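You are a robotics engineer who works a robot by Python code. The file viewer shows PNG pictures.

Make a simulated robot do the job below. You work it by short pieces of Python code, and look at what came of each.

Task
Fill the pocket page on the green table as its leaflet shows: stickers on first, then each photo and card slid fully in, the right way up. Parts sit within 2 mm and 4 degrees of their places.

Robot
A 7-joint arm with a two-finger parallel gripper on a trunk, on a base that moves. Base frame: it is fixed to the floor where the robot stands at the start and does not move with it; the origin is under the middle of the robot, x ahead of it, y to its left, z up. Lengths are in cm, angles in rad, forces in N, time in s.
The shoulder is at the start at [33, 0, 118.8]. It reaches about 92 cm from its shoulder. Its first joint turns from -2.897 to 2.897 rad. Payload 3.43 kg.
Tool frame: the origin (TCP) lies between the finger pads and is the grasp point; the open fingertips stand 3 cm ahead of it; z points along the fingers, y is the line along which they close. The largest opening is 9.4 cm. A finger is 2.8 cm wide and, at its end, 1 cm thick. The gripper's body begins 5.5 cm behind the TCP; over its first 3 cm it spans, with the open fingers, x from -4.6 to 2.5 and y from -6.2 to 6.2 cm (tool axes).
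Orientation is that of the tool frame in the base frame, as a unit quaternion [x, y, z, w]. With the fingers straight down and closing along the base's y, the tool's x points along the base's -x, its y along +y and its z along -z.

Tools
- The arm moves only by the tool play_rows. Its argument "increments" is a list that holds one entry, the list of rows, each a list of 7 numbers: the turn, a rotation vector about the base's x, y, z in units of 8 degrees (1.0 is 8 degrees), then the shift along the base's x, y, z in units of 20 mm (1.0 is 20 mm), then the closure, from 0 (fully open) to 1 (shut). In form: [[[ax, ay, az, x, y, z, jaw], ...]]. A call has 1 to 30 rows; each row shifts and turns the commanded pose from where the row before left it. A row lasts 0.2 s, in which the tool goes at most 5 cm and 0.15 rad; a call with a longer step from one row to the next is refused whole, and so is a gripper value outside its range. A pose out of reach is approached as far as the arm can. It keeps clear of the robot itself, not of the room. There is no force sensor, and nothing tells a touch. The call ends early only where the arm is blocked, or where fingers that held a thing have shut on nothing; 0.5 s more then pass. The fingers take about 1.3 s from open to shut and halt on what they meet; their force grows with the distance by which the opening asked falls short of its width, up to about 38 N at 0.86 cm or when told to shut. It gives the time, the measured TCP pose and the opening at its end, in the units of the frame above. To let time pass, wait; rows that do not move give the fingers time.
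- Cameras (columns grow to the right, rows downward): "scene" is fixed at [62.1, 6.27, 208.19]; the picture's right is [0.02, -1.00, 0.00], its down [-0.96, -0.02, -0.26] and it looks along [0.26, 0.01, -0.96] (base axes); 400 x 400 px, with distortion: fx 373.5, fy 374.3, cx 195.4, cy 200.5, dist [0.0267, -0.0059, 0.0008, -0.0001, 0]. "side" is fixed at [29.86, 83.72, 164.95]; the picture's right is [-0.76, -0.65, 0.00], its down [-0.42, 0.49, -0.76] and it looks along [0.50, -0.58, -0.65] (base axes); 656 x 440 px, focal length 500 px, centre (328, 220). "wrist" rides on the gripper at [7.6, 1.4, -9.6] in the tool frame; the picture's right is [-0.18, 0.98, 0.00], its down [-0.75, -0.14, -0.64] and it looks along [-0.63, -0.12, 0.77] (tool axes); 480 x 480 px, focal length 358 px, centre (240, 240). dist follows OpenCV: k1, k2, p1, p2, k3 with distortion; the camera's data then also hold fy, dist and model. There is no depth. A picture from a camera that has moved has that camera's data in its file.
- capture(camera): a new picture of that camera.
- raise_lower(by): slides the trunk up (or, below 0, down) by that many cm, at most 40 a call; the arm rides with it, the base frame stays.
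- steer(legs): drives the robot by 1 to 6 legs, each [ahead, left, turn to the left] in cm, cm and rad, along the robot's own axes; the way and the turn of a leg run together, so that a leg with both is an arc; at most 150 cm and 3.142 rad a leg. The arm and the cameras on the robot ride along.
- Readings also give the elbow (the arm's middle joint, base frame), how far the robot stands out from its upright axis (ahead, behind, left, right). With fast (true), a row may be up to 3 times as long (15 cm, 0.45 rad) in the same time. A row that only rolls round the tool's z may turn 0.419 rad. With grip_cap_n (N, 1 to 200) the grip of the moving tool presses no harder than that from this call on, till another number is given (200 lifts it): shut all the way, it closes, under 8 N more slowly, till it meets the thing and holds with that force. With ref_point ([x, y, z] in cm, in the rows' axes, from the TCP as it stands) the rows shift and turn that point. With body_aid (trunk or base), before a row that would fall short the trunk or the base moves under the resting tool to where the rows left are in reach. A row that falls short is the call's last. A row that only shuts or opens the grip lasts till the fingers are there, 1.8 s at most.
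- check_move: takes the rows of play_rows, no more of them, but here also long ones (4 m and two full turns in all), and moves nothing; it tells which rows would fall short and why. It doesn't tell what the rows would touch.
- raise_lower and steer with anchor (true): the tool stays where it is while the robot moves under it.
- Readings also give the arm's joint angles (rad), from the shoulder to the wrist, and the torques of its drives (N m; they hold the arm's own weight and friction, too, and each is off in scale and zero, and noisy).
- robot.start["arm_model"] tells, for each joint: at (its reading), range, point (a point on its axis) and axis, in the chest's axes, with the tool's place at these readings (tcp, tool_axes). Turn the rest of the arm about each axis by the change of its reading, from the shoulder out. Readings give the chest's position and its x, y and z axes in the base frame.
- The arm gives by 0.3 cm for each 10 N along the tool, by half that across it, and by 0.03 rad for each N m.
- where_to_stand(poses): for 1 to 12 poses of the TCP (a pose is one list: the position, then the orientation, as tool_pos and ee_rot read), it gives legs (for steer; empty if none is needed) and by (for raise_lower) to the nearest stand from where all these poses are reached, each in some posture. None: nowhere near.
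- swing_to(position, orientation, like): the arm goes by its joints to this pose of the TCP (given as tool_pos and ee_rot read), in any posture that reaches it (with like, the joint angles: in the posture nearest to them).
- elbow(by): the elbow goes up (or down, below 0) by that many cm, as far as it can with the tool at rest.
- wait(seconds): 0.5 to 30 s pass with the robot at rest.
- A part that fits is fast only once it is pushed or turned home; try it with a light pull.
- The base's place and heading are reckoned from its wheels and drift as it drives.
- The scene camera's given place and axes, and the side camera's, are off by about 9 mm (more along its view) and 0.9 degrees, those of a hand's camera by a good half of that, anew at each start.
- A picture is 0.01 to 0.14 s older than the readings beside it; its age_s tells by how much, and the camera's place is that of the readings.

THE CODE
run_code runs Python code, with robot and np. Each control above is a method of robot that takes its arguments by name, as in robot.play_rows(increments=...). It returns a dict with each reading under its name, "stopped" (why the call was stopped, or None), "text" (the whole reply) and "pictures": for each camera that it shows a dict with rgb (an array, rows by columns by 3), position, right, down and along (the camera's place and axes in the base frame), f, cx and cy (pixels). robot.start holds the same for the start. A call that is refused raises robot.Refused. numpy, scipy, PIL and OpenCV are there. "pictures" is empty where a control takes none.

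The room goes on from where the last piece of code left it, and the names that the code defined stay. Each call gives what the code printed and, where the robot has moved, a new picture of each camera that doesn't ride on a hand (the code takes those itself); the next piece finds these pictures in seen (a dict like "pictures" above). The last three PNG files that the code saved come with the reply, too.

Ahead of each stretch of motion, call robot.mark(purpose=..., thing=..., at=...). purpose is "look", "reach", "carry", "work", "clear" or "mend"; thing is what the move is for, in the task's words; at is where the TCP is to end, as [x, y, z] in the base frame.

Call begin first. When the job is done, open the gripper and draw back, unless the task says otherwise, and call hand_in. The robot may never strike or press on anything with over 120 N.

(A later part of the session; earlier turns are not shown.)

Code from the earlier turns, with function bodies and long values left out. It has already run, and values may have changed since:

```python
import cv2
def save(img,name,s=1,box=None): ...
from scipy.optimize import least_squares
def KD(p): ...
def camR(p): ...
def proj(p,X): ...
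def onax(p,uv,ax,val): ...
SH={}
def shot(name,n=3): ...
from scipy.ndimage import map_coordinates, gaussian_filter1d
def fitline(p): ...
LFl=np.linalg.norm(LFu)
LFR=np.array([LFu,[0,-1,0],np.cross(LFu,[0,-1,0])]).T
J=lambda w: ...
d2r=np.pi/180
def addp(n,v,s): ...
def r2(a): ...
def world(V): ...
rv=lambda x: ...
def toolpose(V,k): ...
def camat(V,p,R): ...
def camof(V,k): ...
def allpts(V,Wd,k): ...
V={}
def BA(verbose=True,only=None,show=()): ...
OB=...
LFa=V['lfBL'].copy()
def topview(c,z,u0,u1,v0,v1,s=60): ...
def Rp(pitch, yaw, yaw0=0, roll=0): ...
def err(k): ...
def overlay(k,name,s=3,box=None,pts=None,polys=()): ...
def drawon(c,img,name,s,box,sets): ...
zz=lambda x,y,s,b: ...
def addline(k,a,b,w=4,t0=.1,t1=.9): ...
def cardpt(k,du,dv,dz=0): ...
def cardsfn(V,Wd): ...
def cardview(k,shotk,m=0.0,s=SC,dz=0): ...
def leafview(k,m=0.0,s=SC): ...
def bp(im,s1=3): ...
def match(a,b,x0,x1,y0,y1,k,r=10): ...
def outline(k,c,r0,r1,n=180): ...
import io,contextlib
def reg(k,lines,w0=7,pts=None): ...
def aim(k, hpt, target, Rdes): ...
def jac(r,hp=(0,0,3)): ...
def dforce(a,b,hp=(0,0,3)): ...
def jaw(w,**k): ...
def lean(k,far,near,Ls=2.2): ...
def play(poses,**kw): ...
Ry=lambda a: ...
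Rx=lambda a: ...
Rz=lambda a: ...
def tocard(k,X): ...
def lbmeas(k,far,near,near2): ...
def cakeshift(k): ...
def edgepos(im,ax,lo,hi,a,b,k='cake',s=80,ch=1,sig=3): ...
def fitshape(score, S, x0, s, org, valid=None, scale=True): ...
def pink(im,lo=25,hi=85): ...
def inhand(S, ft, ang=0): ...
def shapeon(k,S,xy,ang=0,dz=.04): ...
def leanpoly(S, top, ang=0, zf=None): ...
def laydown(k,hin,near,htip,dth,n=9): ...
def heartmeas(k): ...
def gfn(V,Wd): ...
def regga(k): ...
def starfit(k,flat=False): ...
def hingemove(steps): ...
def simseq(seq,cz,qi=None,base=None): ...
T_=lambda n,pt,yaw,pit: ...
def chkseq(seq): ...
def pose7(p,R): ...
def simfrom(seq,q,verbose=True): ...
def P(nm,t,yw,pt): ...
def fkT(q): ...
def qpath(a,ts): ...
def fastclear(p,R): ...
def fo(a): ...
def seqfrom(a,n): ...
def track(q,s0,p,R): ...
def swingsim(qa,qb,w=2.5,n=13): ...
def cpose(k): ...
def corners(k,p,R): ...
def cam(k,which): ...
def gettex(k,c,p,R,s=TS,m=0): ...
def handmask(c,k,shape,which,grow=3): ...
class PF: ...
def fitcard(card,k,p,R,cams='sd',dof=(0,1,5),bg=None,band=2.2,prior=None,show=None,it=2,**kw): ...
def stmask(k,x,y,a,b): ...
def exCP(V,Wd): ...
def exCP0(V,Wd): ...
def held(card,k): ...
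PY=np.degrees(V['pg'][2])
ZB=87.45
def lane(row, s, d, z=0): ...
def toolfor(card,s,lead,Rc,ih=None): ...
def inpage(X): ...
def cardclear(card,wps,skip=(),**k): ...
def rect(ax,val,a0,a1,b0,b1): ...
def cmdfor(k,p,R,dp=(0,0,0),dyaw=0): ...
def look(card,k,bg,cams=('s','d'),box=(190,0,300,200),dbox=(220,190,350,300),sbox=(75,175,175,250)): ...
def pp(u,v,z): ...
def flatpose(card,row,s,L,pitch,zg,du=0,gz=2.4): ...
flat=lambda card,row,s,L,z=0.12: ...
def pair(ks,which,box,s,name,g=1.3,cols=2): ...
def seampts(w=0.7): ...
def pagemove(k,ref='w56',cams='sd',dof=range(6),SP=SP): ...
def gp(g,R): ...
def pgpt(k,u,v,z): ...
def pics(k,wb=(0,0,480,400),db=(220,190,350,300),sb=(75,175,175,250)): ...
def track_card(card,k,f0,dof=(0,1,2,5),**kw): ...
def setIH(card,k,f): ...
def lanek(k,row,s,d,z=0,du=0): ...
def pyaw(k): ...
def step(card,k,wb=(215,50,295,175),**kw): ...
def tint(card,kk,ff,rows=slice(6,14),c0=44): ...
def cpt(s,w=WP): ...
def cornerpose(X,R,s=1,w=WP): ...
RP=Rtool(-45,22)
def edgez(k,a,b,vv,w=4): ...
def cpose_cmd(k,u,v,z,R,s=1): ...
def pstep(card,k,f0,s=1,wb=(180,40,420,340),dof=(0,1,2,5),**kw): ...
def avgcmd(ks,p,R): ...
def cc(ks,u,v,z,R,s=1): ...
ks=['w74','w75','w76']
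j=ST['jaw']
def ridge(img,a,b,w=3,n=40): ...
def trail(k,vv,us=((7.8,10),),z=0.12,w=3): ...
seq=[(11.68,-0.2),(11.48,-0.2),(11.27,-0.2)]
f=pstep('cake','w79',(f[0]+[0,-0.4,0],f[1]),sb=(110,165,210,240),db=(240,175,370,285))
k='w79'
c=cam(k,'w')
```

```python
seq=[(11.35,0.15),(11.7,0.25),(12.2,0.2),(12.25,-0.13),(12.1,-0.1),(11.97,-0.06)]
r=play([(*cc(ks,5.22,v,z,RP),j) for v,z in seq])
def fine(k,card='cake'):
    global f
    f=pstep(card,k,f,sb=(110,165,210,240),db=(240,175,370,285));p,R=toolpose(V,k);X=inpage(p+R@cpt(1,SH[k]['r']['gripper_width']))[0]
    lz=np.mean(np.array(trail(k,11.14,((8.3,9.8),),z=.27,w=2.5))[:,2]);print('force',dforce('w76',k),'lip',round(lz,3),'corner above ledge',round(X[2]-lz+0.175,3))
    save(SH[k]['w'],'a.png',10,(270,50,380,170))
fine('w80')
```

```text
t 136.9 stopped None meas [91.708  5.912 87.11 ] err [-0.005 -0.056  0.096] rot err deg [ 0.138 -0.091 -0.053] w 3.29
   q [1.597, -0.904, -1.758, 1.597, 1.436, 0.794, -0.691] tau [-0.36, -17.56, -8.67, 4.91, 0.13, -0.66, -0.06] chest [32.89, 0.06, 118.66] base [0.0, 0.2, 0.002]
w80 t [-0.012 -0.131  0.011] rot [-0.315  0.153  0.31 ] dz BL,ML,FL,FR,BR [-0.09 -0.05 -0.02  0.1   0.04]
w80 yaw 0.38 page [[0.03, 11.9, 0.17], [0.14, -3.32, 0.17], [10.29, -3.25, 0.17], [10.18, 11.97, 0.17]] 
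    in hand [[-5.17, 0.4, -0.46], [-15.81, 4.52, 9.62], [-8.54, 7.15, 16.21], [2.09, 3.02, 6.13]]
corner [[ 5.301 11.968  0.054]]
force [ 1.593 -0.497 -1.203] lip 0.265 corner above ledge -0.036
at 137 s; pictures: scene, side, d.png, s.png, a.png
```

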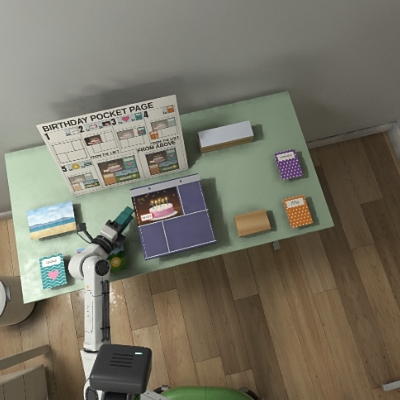

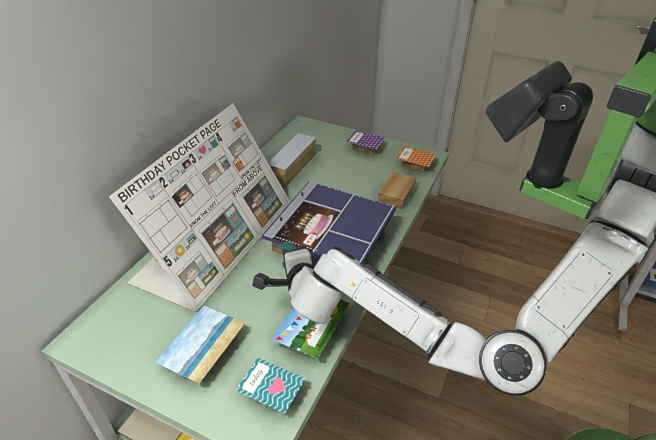

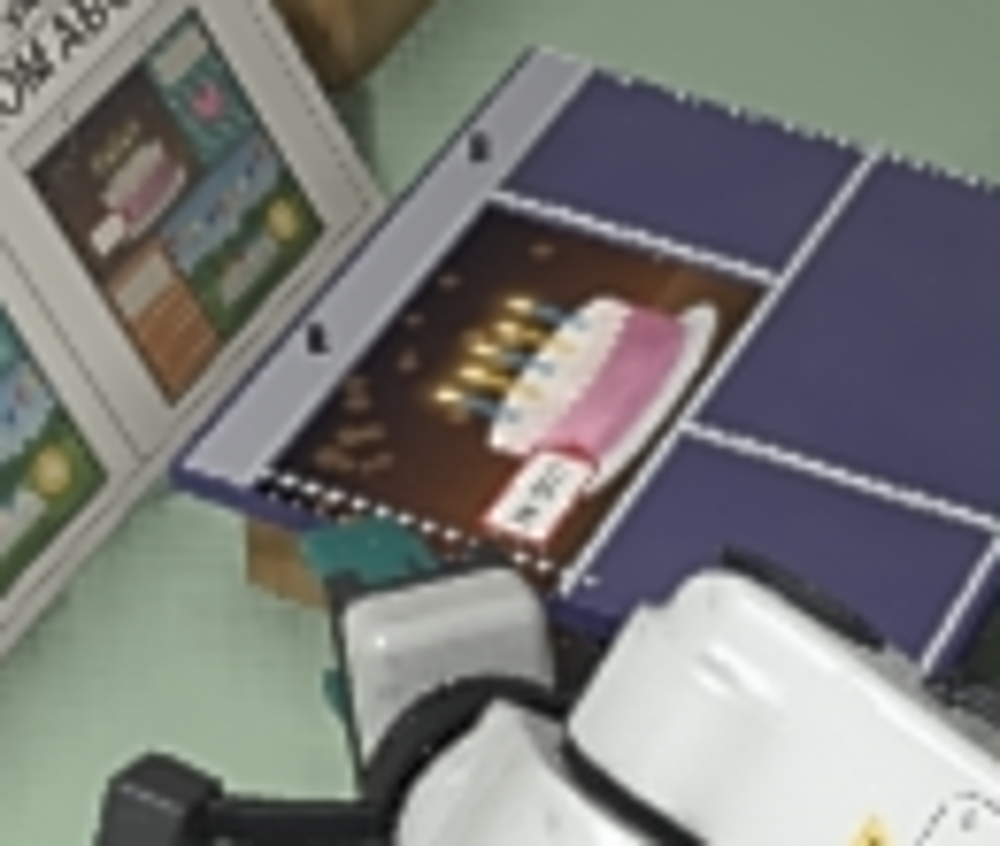

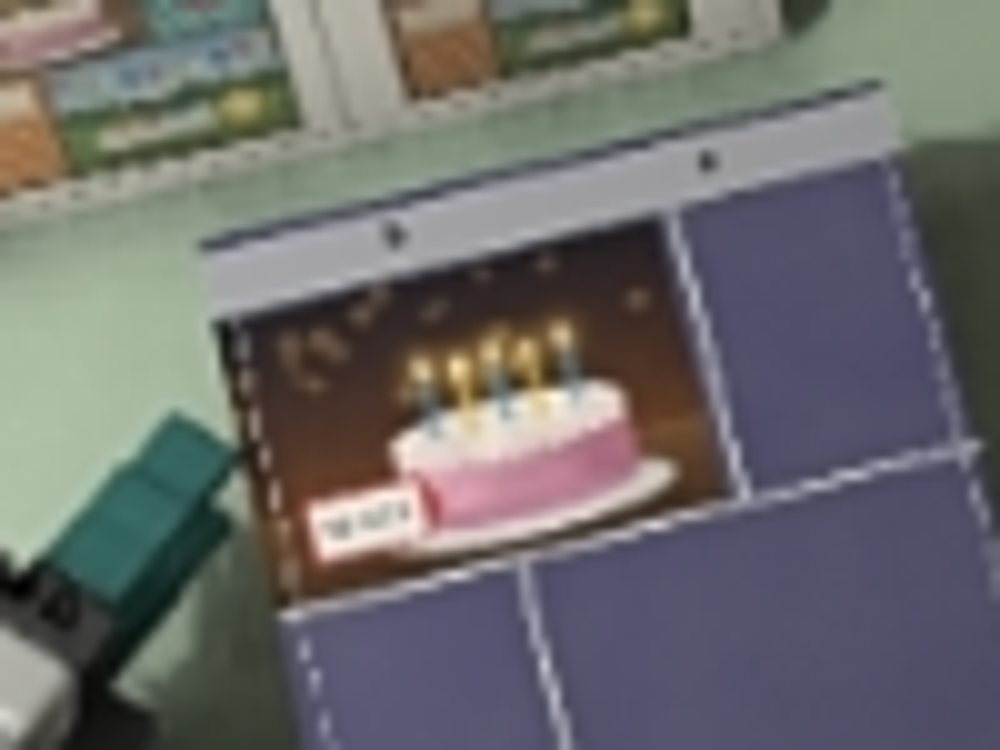

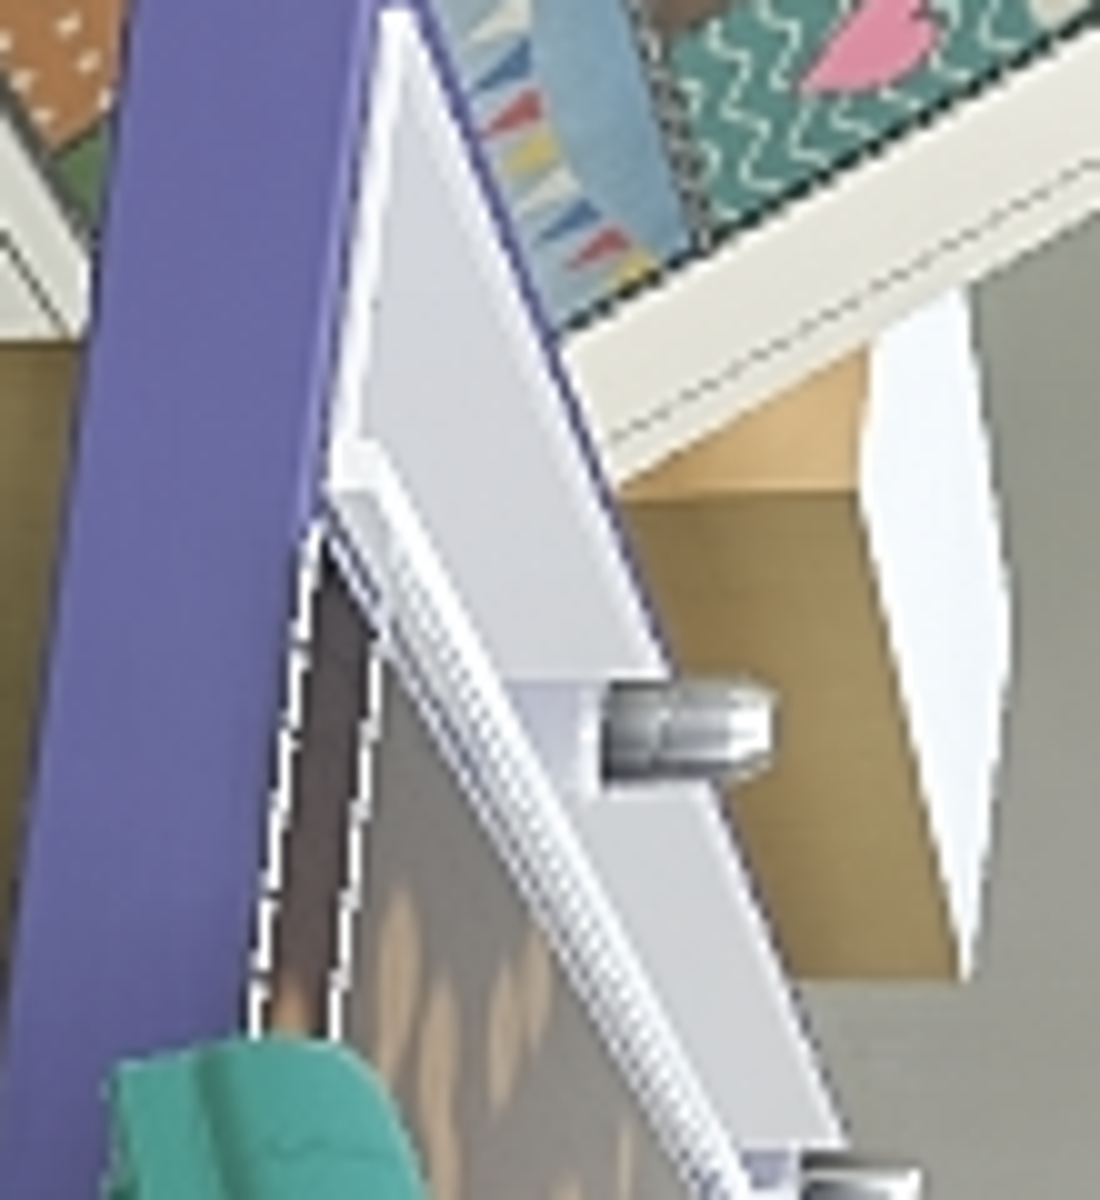

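```python
seq=[(11.8,-0.05),(11.6,-0.045),(11.4,-0.045)]
r=play([(*cc(ks,5.22,v,z,RP),j) for v,z in seq])
f=(f[0]+[0,-0.25,0],f[1]);fine('w81')
```

```text
t 137.8 stopped None meas [91.693  5.854 87.13 ] err [-0.023  0.456  0.101] rot err deg [ 0.166 -0.081  0.384] w 3.23
   q [1.593, -0.904, -1.749, 1.607, 1.45, 0.782, -0.707] tau [4.5, -15.63, -7.85, 5.83, -0.71, -0.39, -0.06] chest [32.88, 0.09, 118.67] base [0.0, 0.21, 0.002]
w81 t [-0.01  -0.128  0.009] rot [-0.225  0.123  0.33 ] dz BL,ML,FL,FR,BR [-0.07 -0.04 -0.01  0.08  0.03]
w81 yaw 0.35 page [[0.04, 11.8, 0.16], [0.14, -3.42, 0.16], [10.28, -3.36, 0.16], [10.19, 11.86, 0.16]] 
    in hand [[-5.09, 0.34, -0.45], [-15.81, 4.45, 9.55], [-8.6, 7.1, 16.19], [2.12, 2.99, 6.19]]
corner [[ 5.254 11.85   0.071]]
force [-1.027  5.452 -0.399] lip 0.318 corner above ledge -0.072
at 138 s; pictures: scene, side, d.png, s.png, a.png
```

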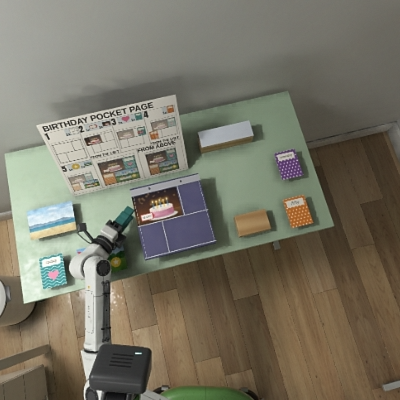

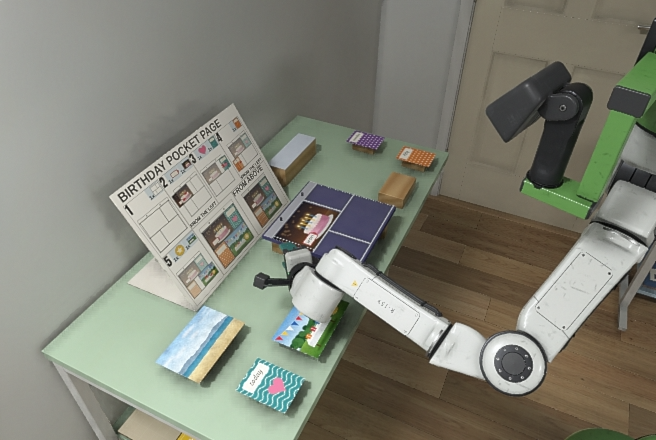

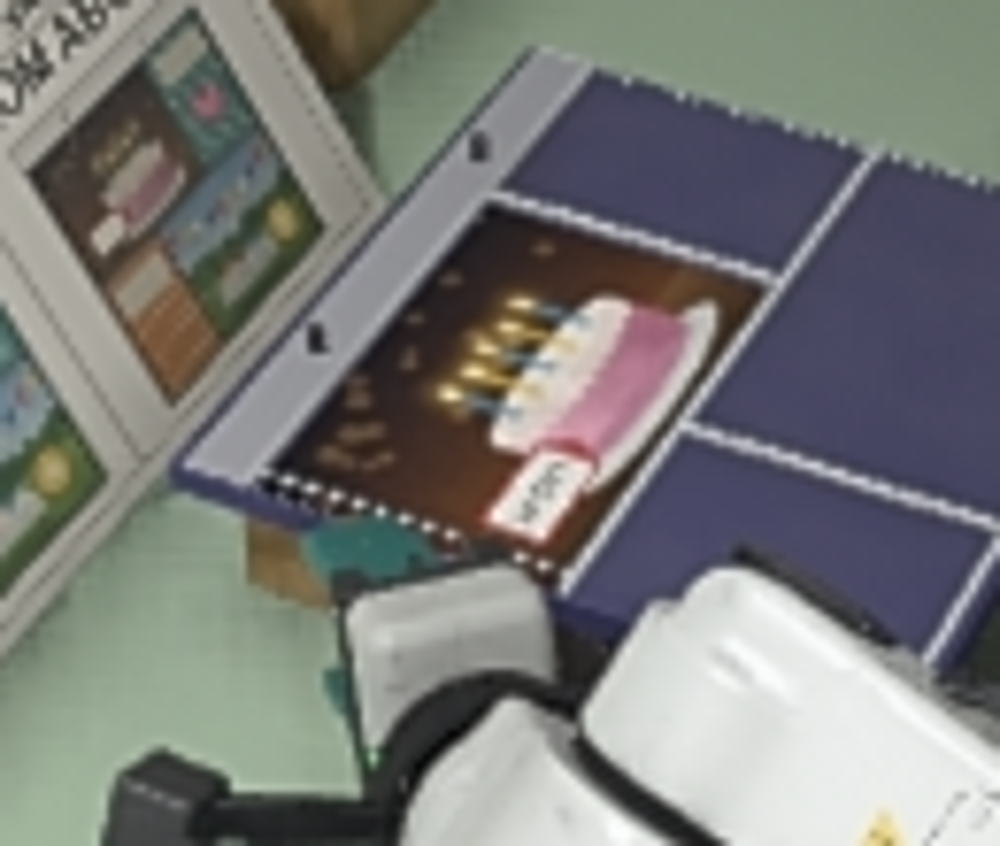

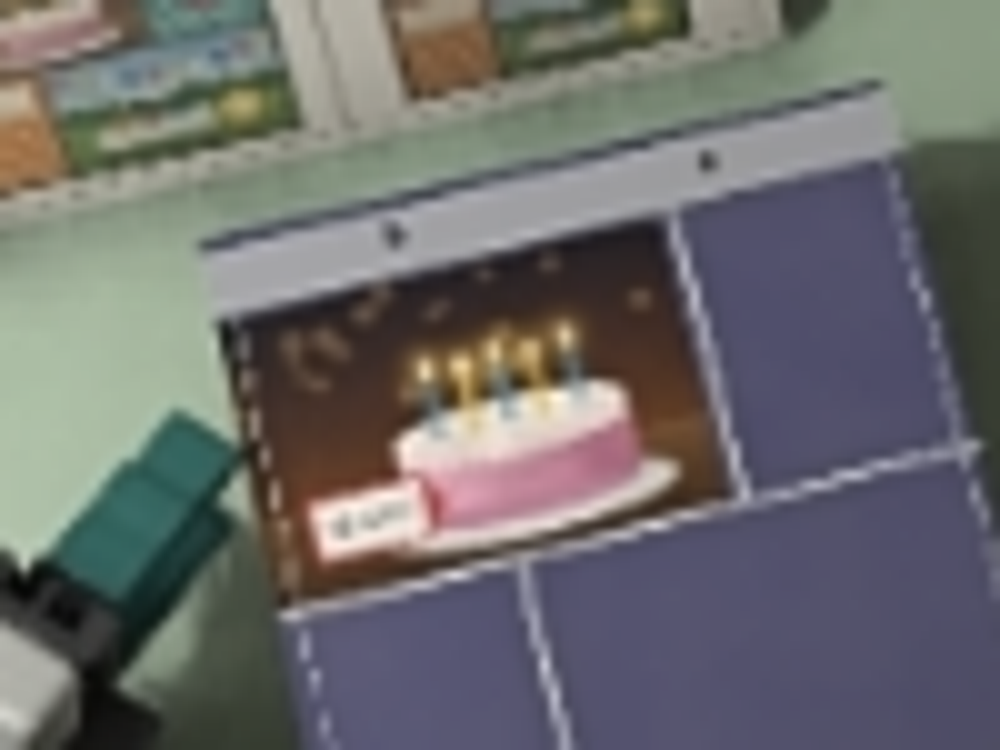

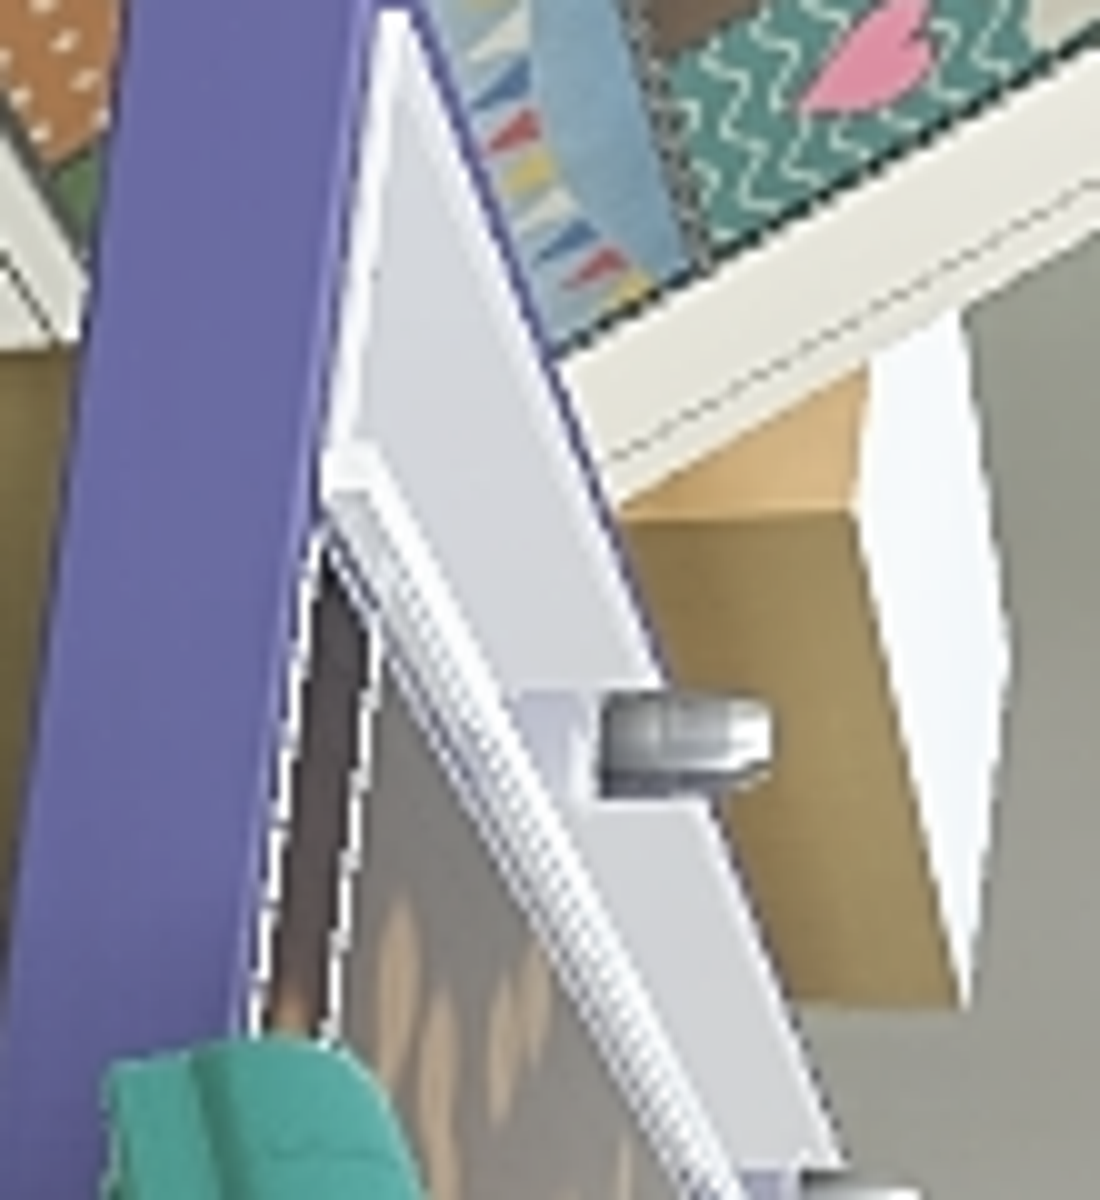

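```python
seq=[(11.75,-0.02),(11.98,0.06),(11.88,0.05)]
r=play([(*cc(ks,5.22,v,z,RP),j) for v,z in seq])
fine('w82')
```

```text
t 139.2 stopped None meas [91.742  5.996 87.23 ] err [0.028 0.119 0.106] rot err deg [ 0.254 -0.158  0.035] w 3.32
   q [1.595, -0.909, -1.754, 1.599, 1.433, 0.792, -0.693] tau [0.09, -17.56, -8.29, 4.28, 0.09, -0.62, -0.18] chest [32.88, 0.06, 118.67] base [0.0, 0.2, 0.002]
w82 t [-0.011 -0.131  0.012] rot [-0.304  0.146  0.306] dz BL,ML,FL,FR,BR [-0.08 -0.05 -0.02  0.1   0.04]
w82 yaw 0.33 page [[0.05, 11.8, 0.16], [0.13, -3.42, 0.16], [10.28, -3.37, 0.16], [10.2, 11.85, 0.16]] 
    in hand [[-5.17, 0.34, -0.32], [-15.83, 4.48, 9.72], [-8.58, 7.12, 16.32], [2.08, 2.98, 6.28]]
corner [[ 5.242 11.939  0.162]]
force [ 0.927 -0.125 -0.349] lip 0.262 corner above ledge 0.075
at 139 s; pictures: scene, side, d.png, s.png, a.png
```

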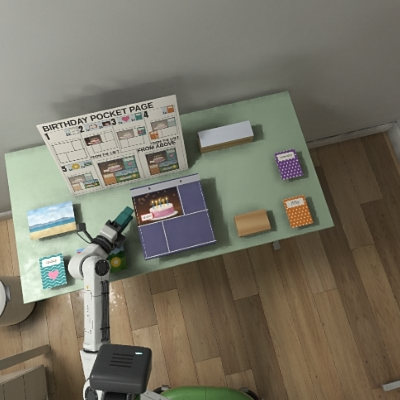

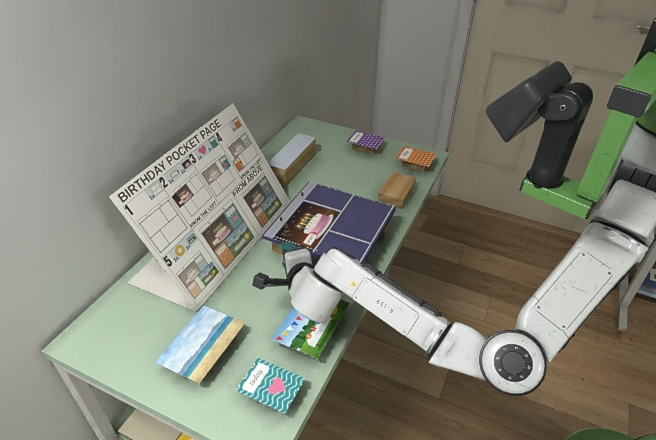

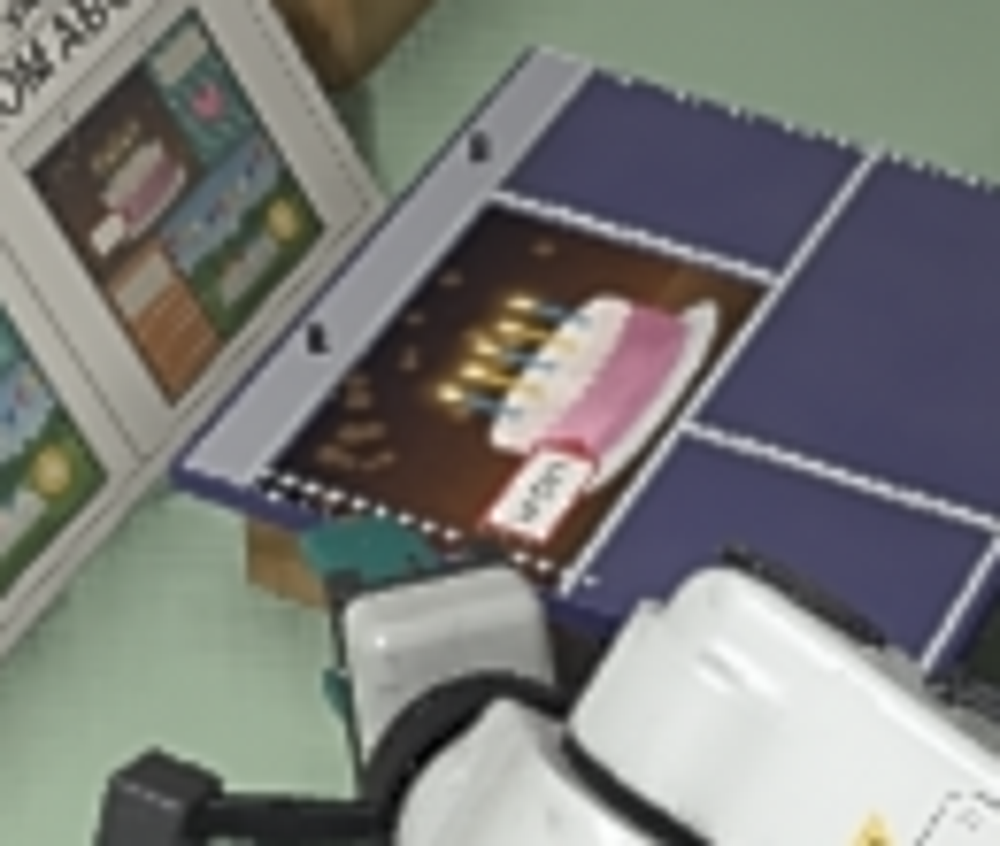

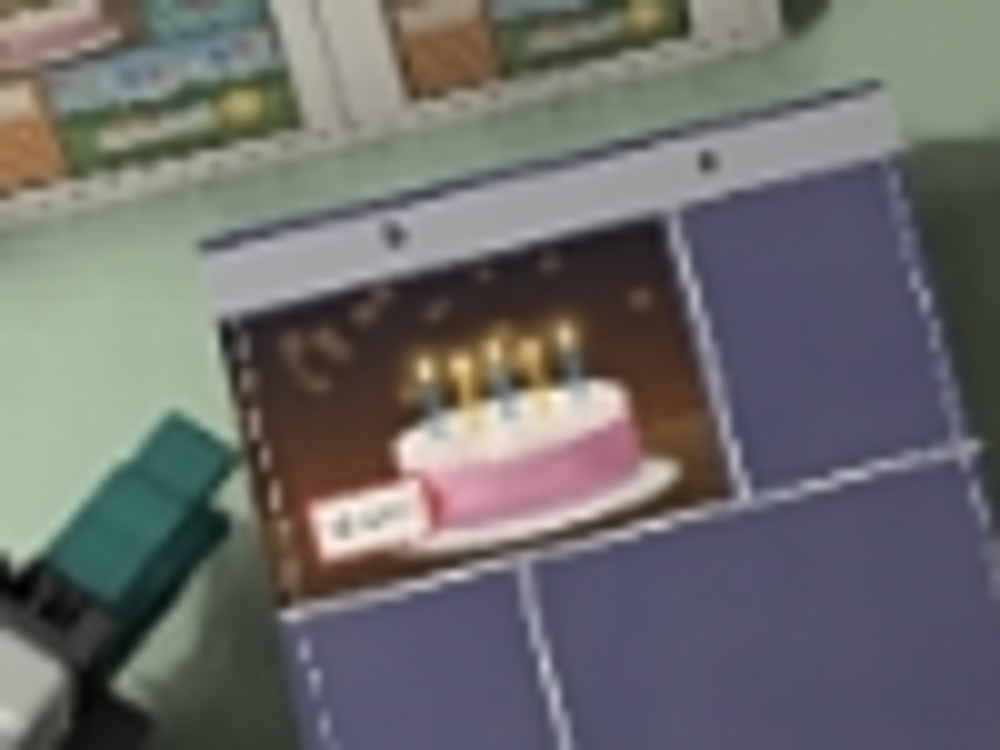

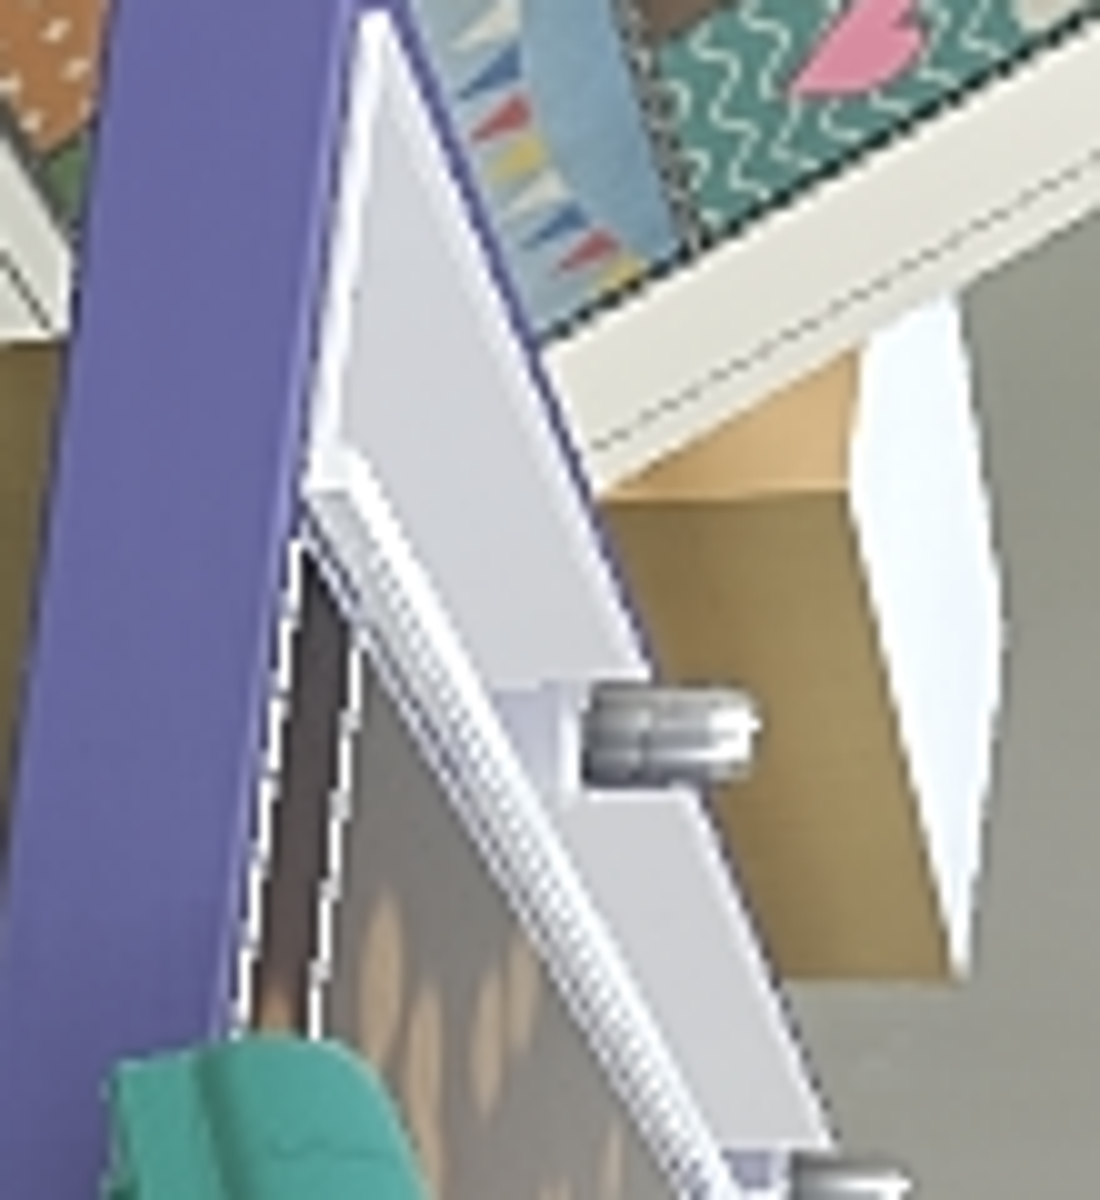

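```python
def raycast(c,uv):
    d=np.c_[(uv-[c['cx'],c['cy']])/c['f'],np.ones(len(uv))]@camR(c).T;o=c['position'];best=np.full(len(uv),160.);lab=np.zeros(len(uv),int)
    def box(o,d,lo,hi):
        t0=(np.array(lo)-o)/d;t1=(np.array(hi)-o)/d;a=np.minimum(t0,t1).max(1);b=np.maximum(t0,t1).min(1);return np.where((a<b)&(a>0),a,1e9)
    op=inpage(o)[0];dp=d@Rz(PY)
    L=[box(op,dp,[-11.2,-11.8,-1.07],[13.1,11.8,0.17]),box(op,dp,[-10.8,-8.65,-7.4],[12.6,8.65,-1]),box(o,d,[73.7,-63.3,77],[127.7,45,80.07]),box(o,d,*OB['stblock']),box((o-LFa)@LFR,d@LFR,[0,-0.1,-0.05],[LFl,42,0.05]),box(o,d,[133,-300,0],[140,300,300])]
    for n in ('garden','teal','beach','cake','orange','purple'): L.append(box(o,d,*OB[n]))
    for i,t in enumerate(L): lab[t<best]=i+1;best=np.minimum(best,t)
    return best,lab,d
def dreg(k,ref,s=1,excl=None,apply=True):
    c=camof(V,ref);g=lambda kk:cv2.GaussianBlur(SH[kk]['w']['rgb'].astype(np.float32),(0,0),1.3)
    A=g(ref);Bm=g(k);X,Y=np.meshgrid(np.arange(480.),np.arange(480.));uv=np.c_[X.ravel(),Y.ravel()]
    t,lab,d=raycast(c,uv);t=cv2.erode(t.reshape(480,480),np.ones((7,7))).ravel() if True else t
    t2=raycast(c,uv)[0];t=np.where(t2-t>4,t,t2);Pw=c['position']+d*t[:,None];Pp=inpage(Pw)
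    gm=np.sqrt((cv2.Sobel(A,-1,1,0)**2+cv2.Sobel(A,-1,0,1)**2).sum(2))/8
    m=(gm>6)&~handmask(c,ref,A.shape,'w',17)&(X>12)&(X<468)&(Y>12);m=m.ravel()
    if excl is not None: m&=~excl(Pp)
    idx=np.concatenate([np.random.RandomState(0).permutation(np.where(m&((t<30)==near))[0])[:(5000 if near else 2500)] for near in (True,False)])
    Pw=Pw[idx];a=A.reshape(-1,3)[idx]
    if 'e_'+k not in V: addp('e_'+k,np.zeros(6),[.07]*3+[.12*d2r]*3)
    V['e_'+k]=np.zeros(6);hm=handmask(camof(V,k),k,A.shape,'w',13);u0=np.round(proj(camof(V,k),Pw)).astype(int);ok=(u0>4).all(1)&(u0<475).all(1);ok[ok]&=~hm[u0[ok,1],u0[ok,0]];Pw=Pw[ok];a=a[ok]
    sc=np.array([.07]*3+[.12*d2r]*3)
    def fn(x):
        U=dict(V);U['e_'+k]=x*sc;cc_=camof(U,k);Xc=(Pw-cc_['position'])@camR(cc_);q=Xc[:,:2]/Xc[:,2:]*cc_['f']+239.5
        b=np.stack([map_coordinates(Bm[...,i].astype(float),q.T[::-1],order=1) for i in range(3)],1);b*=a.mean()/b.mean();e=(b-a).ravel()/5
        return np.r_[np.sign(e)*np.sqrt(2*(np.sqrt(1+e*e)-1))*.25,x]
    jc=lambda x:np.array([(fn(x+.1*e)-fn(x-.1*e))/.2 for e in np.eye(6)]).T
    so=least_squares(fn,np.zeros(6),jac=jc,max_nfev=25);V['e_'+k]=so.x*sc
    return np.sqrt(np.mean(so.fun**2))*20
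def padw(k): # opening measured in the picture, from the upper finger's outline
    A=SH['w76']['w']['rgb'].astype(np.float32);Bm=SH[k]['w']['rgb'].astype(np.float32);tl=lambda I:cv2.GaussianBlur(np.clip((I[...,1]-I[...,0])/(I[...,1]+I[...,0]+1),0,.2),(0,0),1)
    A=tl(A);Bm=tl(Bm);X,Y=np.meshgrid(np.arange(270,370.),np.arange(200,290.));a=map_coordinates(A,[Y,X],order=1)
    dx=least_squares(lambda x:(map_coordinates(Bm.astype(float),[Y-.1*x[0],X+x[0]],order=1)-a).ravel()*100,[0.1],diff_step=1e-2).x[0];return 3.29+2*dx*11.3/358
ex=lambda P_:(P_[:,0]>0)&(P_[:,0]<10.35)&(P_[:,2]>-0.35)&(P_[:,2]<.5)&(P_[:,1]>-4)&(P_[:,1]<12.5)&~((P_[:,1]>10.5)&(P_[:,1]<11.2))
for k in ['w76','w77','w78','w79','w80','w81','w82']:
    e=dreg(k,'w76',excl=ex) if k!='w76' else 0;p,R=toolpose(V,k);w=padw(k)
    print(k,round(e,1),'w',round(w,3),SH[k]['r']['gripper_width'],'corner',inpage(p+R@cpt(1,w)),'lip',np.mean(np.array(trail(k,11.14,((8.3,9.8),),z=.29,w=2))[:,2]).round(3),'cmd',inpage(SH[k]['cmd'][0]+SH[k]['cmd'][1]@cpt(1,3.29)))
```

```text
w76 0 w 3.29 3.29 corner [[ 5.274 12.046 -0.052]] lip 0.294 cmd [[ 5.198 12.04  -0.086]]
w77 9.2 w 3.321 3.33 corner [[ 5.243 11.16   0.151]] lip 0.278 cmd [[ 5.151 11.179  0.013]]
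w78 5.5 w 3.349 3.36 corner [[ 5.29  11.839  0.159]] lip 0.276 cmd [[ 5.151 11.859 -0.167]]
w79 8.1 w 3.372 3.38 corner [[ 5.328 11.303  0.139]] lip 0.277 cmd [[ 5.151 11.279 -0.167]]
w80 4.4 w 3.297 3.29 corner [[ 5.254 11.962  0.072]] lip 0.283 cmd [[ 5.151 11.979 -0.027]]
w81 5.6 w 3.271 3.23 corner [[ 5.294 11.868  0.053]] lip 0.278 cmd [[ 5.151 11.409 -0.012]]
w82 5.0 w 3.3 3.32 corner [[ 5.252 12.008  0.181]] lip 0.28 cmd [[ 5.151 11.889  0.083]]
at 139 s; pictures: none, as the robot has not moved
```

```python
def fine(k,card='cake',ref='w76'):
    global f
    shot(k,5)
    with contextlib.redirect_stdout(io.StringIO()): f=track_card(card,k,f)
    dreg(k,ref,excl=ex);p,R=toolpose(V,k);X=inpage(p+R@cpt(1,padw(k)))[0];C=inpage(corners(card,*f))
    print(k,'corner',X,'trailing edge',C[[0,3],1].mean().round(3),'force',dforce(ref,k));return X
r=play([(*cc(ks,5.22,v,z,RP),j) for v,z in [(11.88,-0.02),(11.82,-0.02)]]);X=fine('w83')
if 0.09<X[2]<0.135:
    r=play([(*cc(ks,5.22,v,z,RP),j) for v,z in [(11.68,-0.02),(11.54,-0.02),(11.40,-0.02)]]);f=(f[0]+[0,-0.15,0],f[1]);X=fine('w84');save(SH['w84']['w'],'a.png',10,(270,50,380,170))
```

```text
t 139.9 stopped None meas [91.659  5.884 87.09 ] err [-0.055  0.066  0.036] rot err deg [ 0.062 -0.177 -0.167] w 3.32
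   q [1.595, -0.908, -1.752, 1.599, 1.433, 0.791, -0.691] tau [-0.35, -17.91, -8.34, 4.1, 0.18, -0.68, -0.14] chest [32.89, 0.05, 118.66] base [0.0, 0.2, 0.002]
w83 corner [ 5.243 11.927  0.076] trailing edge 11.825 force [ 0.97  -0.739 -0.384]
at 140 s; pictures: scene, side
```

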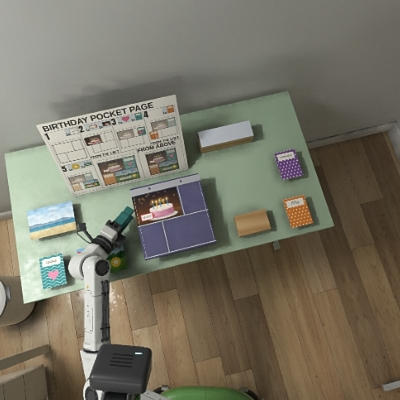

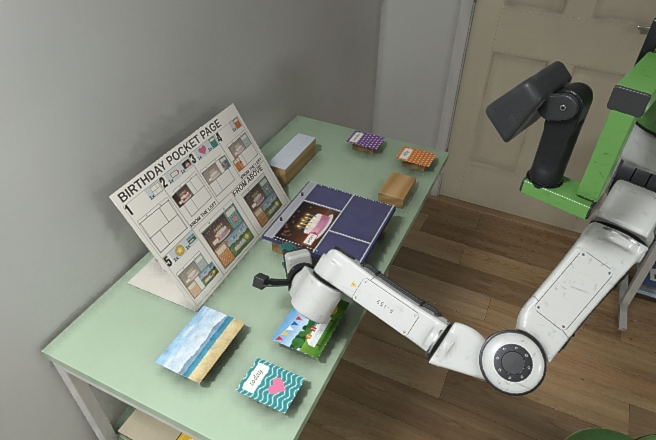

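```python
r=play([(*cc(ks,5.22,v,z,RP),j) for v,z in [(11.79,0.025)]]);X=fine('w84')
if 0.095<X[2]<0.14:
    r=play([(*cc(ks,5.22,v,z,RP),j) for v,z in [(11.66,0.03),(11.53,0.035),(11.40,0.035)]]);f=(f[0]+[0,-0.15,0],f[1]);X=fine('w85');save(SH['w85']['w'],'a.png',10,(270,50,380,170))
```

```text
t 140.4 stopped None meas [91.786  5.891 87.03 ] err [ 0.071  0.103 -0.069] rot err deg [ 0.121 -0.029  0.03 ] w 3.32
   q [1.595, -0.909, -1.751, 1.602, 1.436, 0.789, -0.696] tau [-0.4, -17.64, -8.46, 4.31, 0.16, -0.66, -0.17] chest [32.89, 0.05, 118.66] base [0.0, 0.2, 0.002]
w84 corner [ 5.242 11.851  0.132] trailing edge 11.825 force [ 1.219 -0.666 -0.585]
t 141.2 stopped None meas [91.706  5.674 87.13 ] err [-0.01   0.277  0.021] rot err deg [ 0.159 -0.051  0.247] w 3.28
   q [1.593, -0.908, -1.745, 1.609, 1.443, 0.78, -0.705] tau [2.16, -16.14, -6.95, 5.78, -0.49, -0.1, -0.05] chest [32.89, 0.09, 118.66] base [0.0, 0.2, 0.002]
w85 corner [ 5.263 11.74   0.105] trailing edge 11.738 force [ 2.017  3.48  -0.154]
at 141 s; pictures: scene, side, a.png
```

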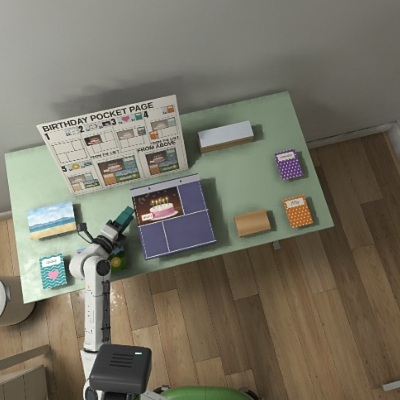

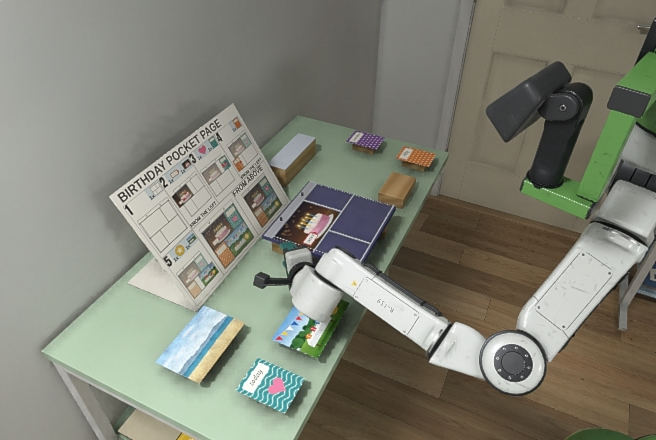

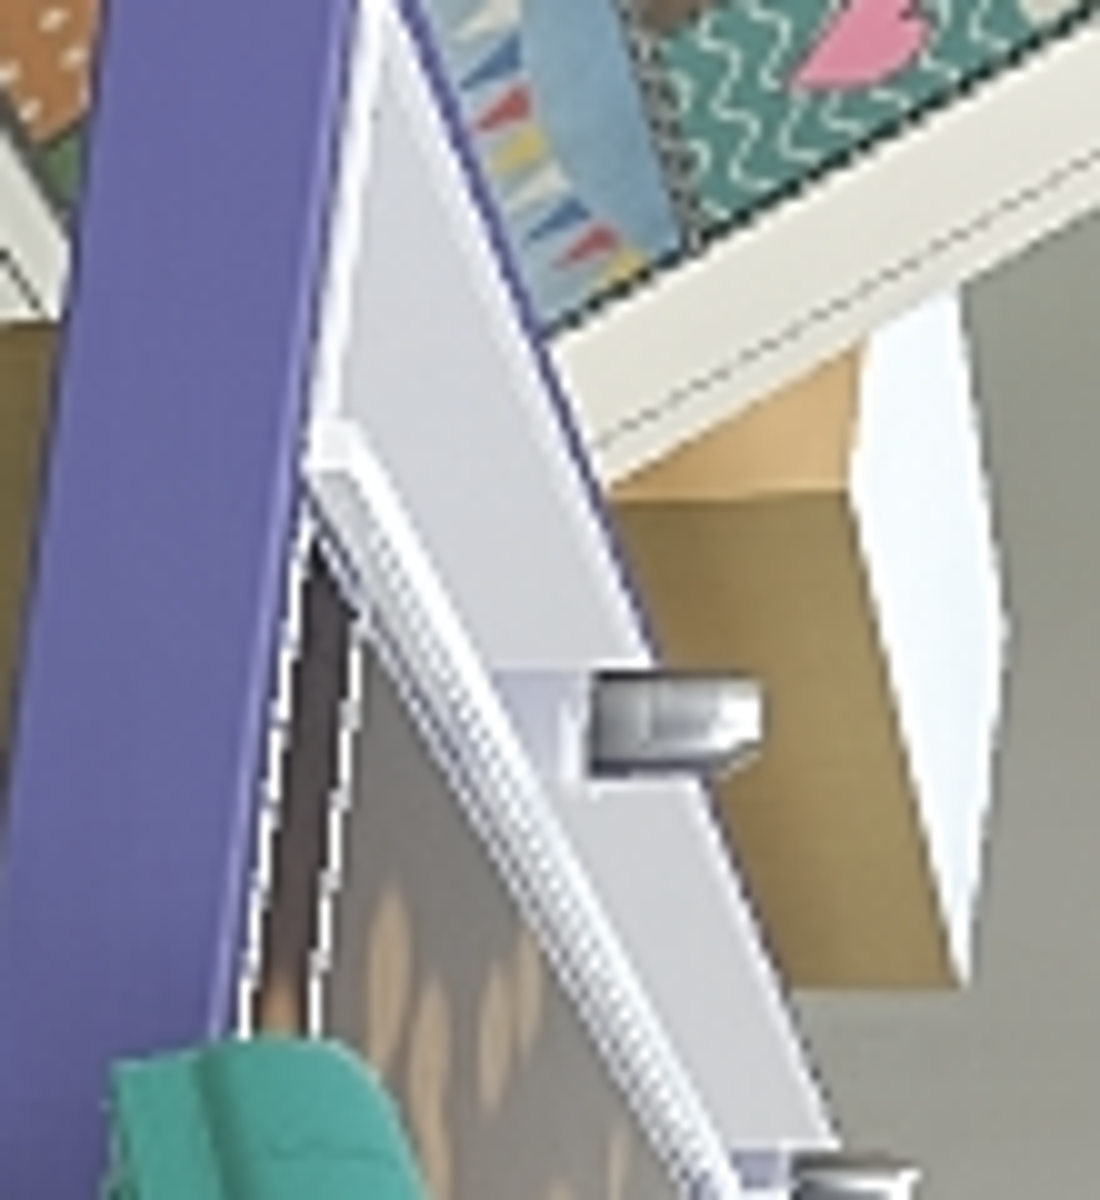

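```python
def prof(k,w,v0,v1,u0=1,u1=9.5,z=0.16,bw=0.05,yaw=0.0):
    c=cam(k,w);uv=proj(c,[pp(u,v,z) for u in (u0,u1) for v in (v0,v1)]);x0,y0=np.floor(uv.min(0)).astype(int);x1,y1=np.ceil(uv.max(0)).astype(int)
    X,Y=np.meshgrid(np.arange(x0,x1+1),np.arange(y0,y1+1));K,D=KD(c);n=cv2.undistortPoints(np.c_[X.ravel(),Y.ravel()].astype(float)[:,None],K,D)[:,0];d=np.c_[n,np.ones(len(n))]@camR(c).T
    Q=inpage(c['position']+d*((ZB+z-c['position'][2])/d[:,2])[:,None]);col=c['rgb'][Y.ravel(),X.ravel()];m=(Q[:,0]>u0)&(Q[:,0]<u1);vv=Q[:,1]-np.radians(yaw)*(Q[:,0]-(u0+u1)/2)
    vs=np.arange(v0,v1,bw);wt=np.exp(-.5*((vv[m][None]-vs[:,None])/(bw*.6))**2);return vs,wt@col[m]/wt.sum(1)[:,None]
def plot(curves,name,xr,yr=(0,200)):
    im=np.full((700,1300,3),255,np.uint8);tx=lambda x:(np.array(x)-xr[0])/(xr[1]-xr[0])*1280+10;ty=lambda y:690-(np.array(y)-yr[0])/(yr[1]-yr[0])*680
    for x in np.arange(np.ceil(xr[0]*10)/10,xr[1],.1): cv2.line(im,(int(tx(x)),0),(int(tx(x)),700),(225,225,225));cv2.putText(im,f'{x:.1f}',(int(tx(x))-12,695),0,.38,(0,0,0))
    cols=[(255,0,0),(0,150,0),(0,0,255),(0,0,0),(200,0,200),(0,170,170)]
    for i,(nm,x,y) in enumerate(curves): cv2.polylines(im,[np.c_[tx(x),ty(y)].astype(np.int32)],False,cols[i%6],1,cv2.LINE_AA);cv2.putText(im,nm,(15,20+18*i),0,.5,cols[i%6])
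    save(im,name)
for w in 'sd':
    plot([(k,*(lambda a:(a[0],a[1].mean(1)))(prof(k,w,-5,-2.3,yaw=.35))) for k in ('w74','w76','w79','w81','w85')],w+'.png',(-5,-2.3))
plot([(k,*(lambda a:(a[0],a[1].mean(1)))(prof(k,'w',-4.6,-2.9,*ur,z=.27,bw=.025))) for k,ur in (('w2',(1,9)),('w55',(6,9.5)))],'a.png',(-4.6,-2.9),(80,260))
print(inpage([camof(V,k)['position'] for k in ('w2','w55','S','D')]))
```

```text
[[ -8.223  -9.383  17.943]
 [-14.335  21.834  18.356]
 [-26.606  -0.686 120.521]
 [-37.097  82.722  77.584]]
at 141 s; pictures: s.png, d.png, a.png
```

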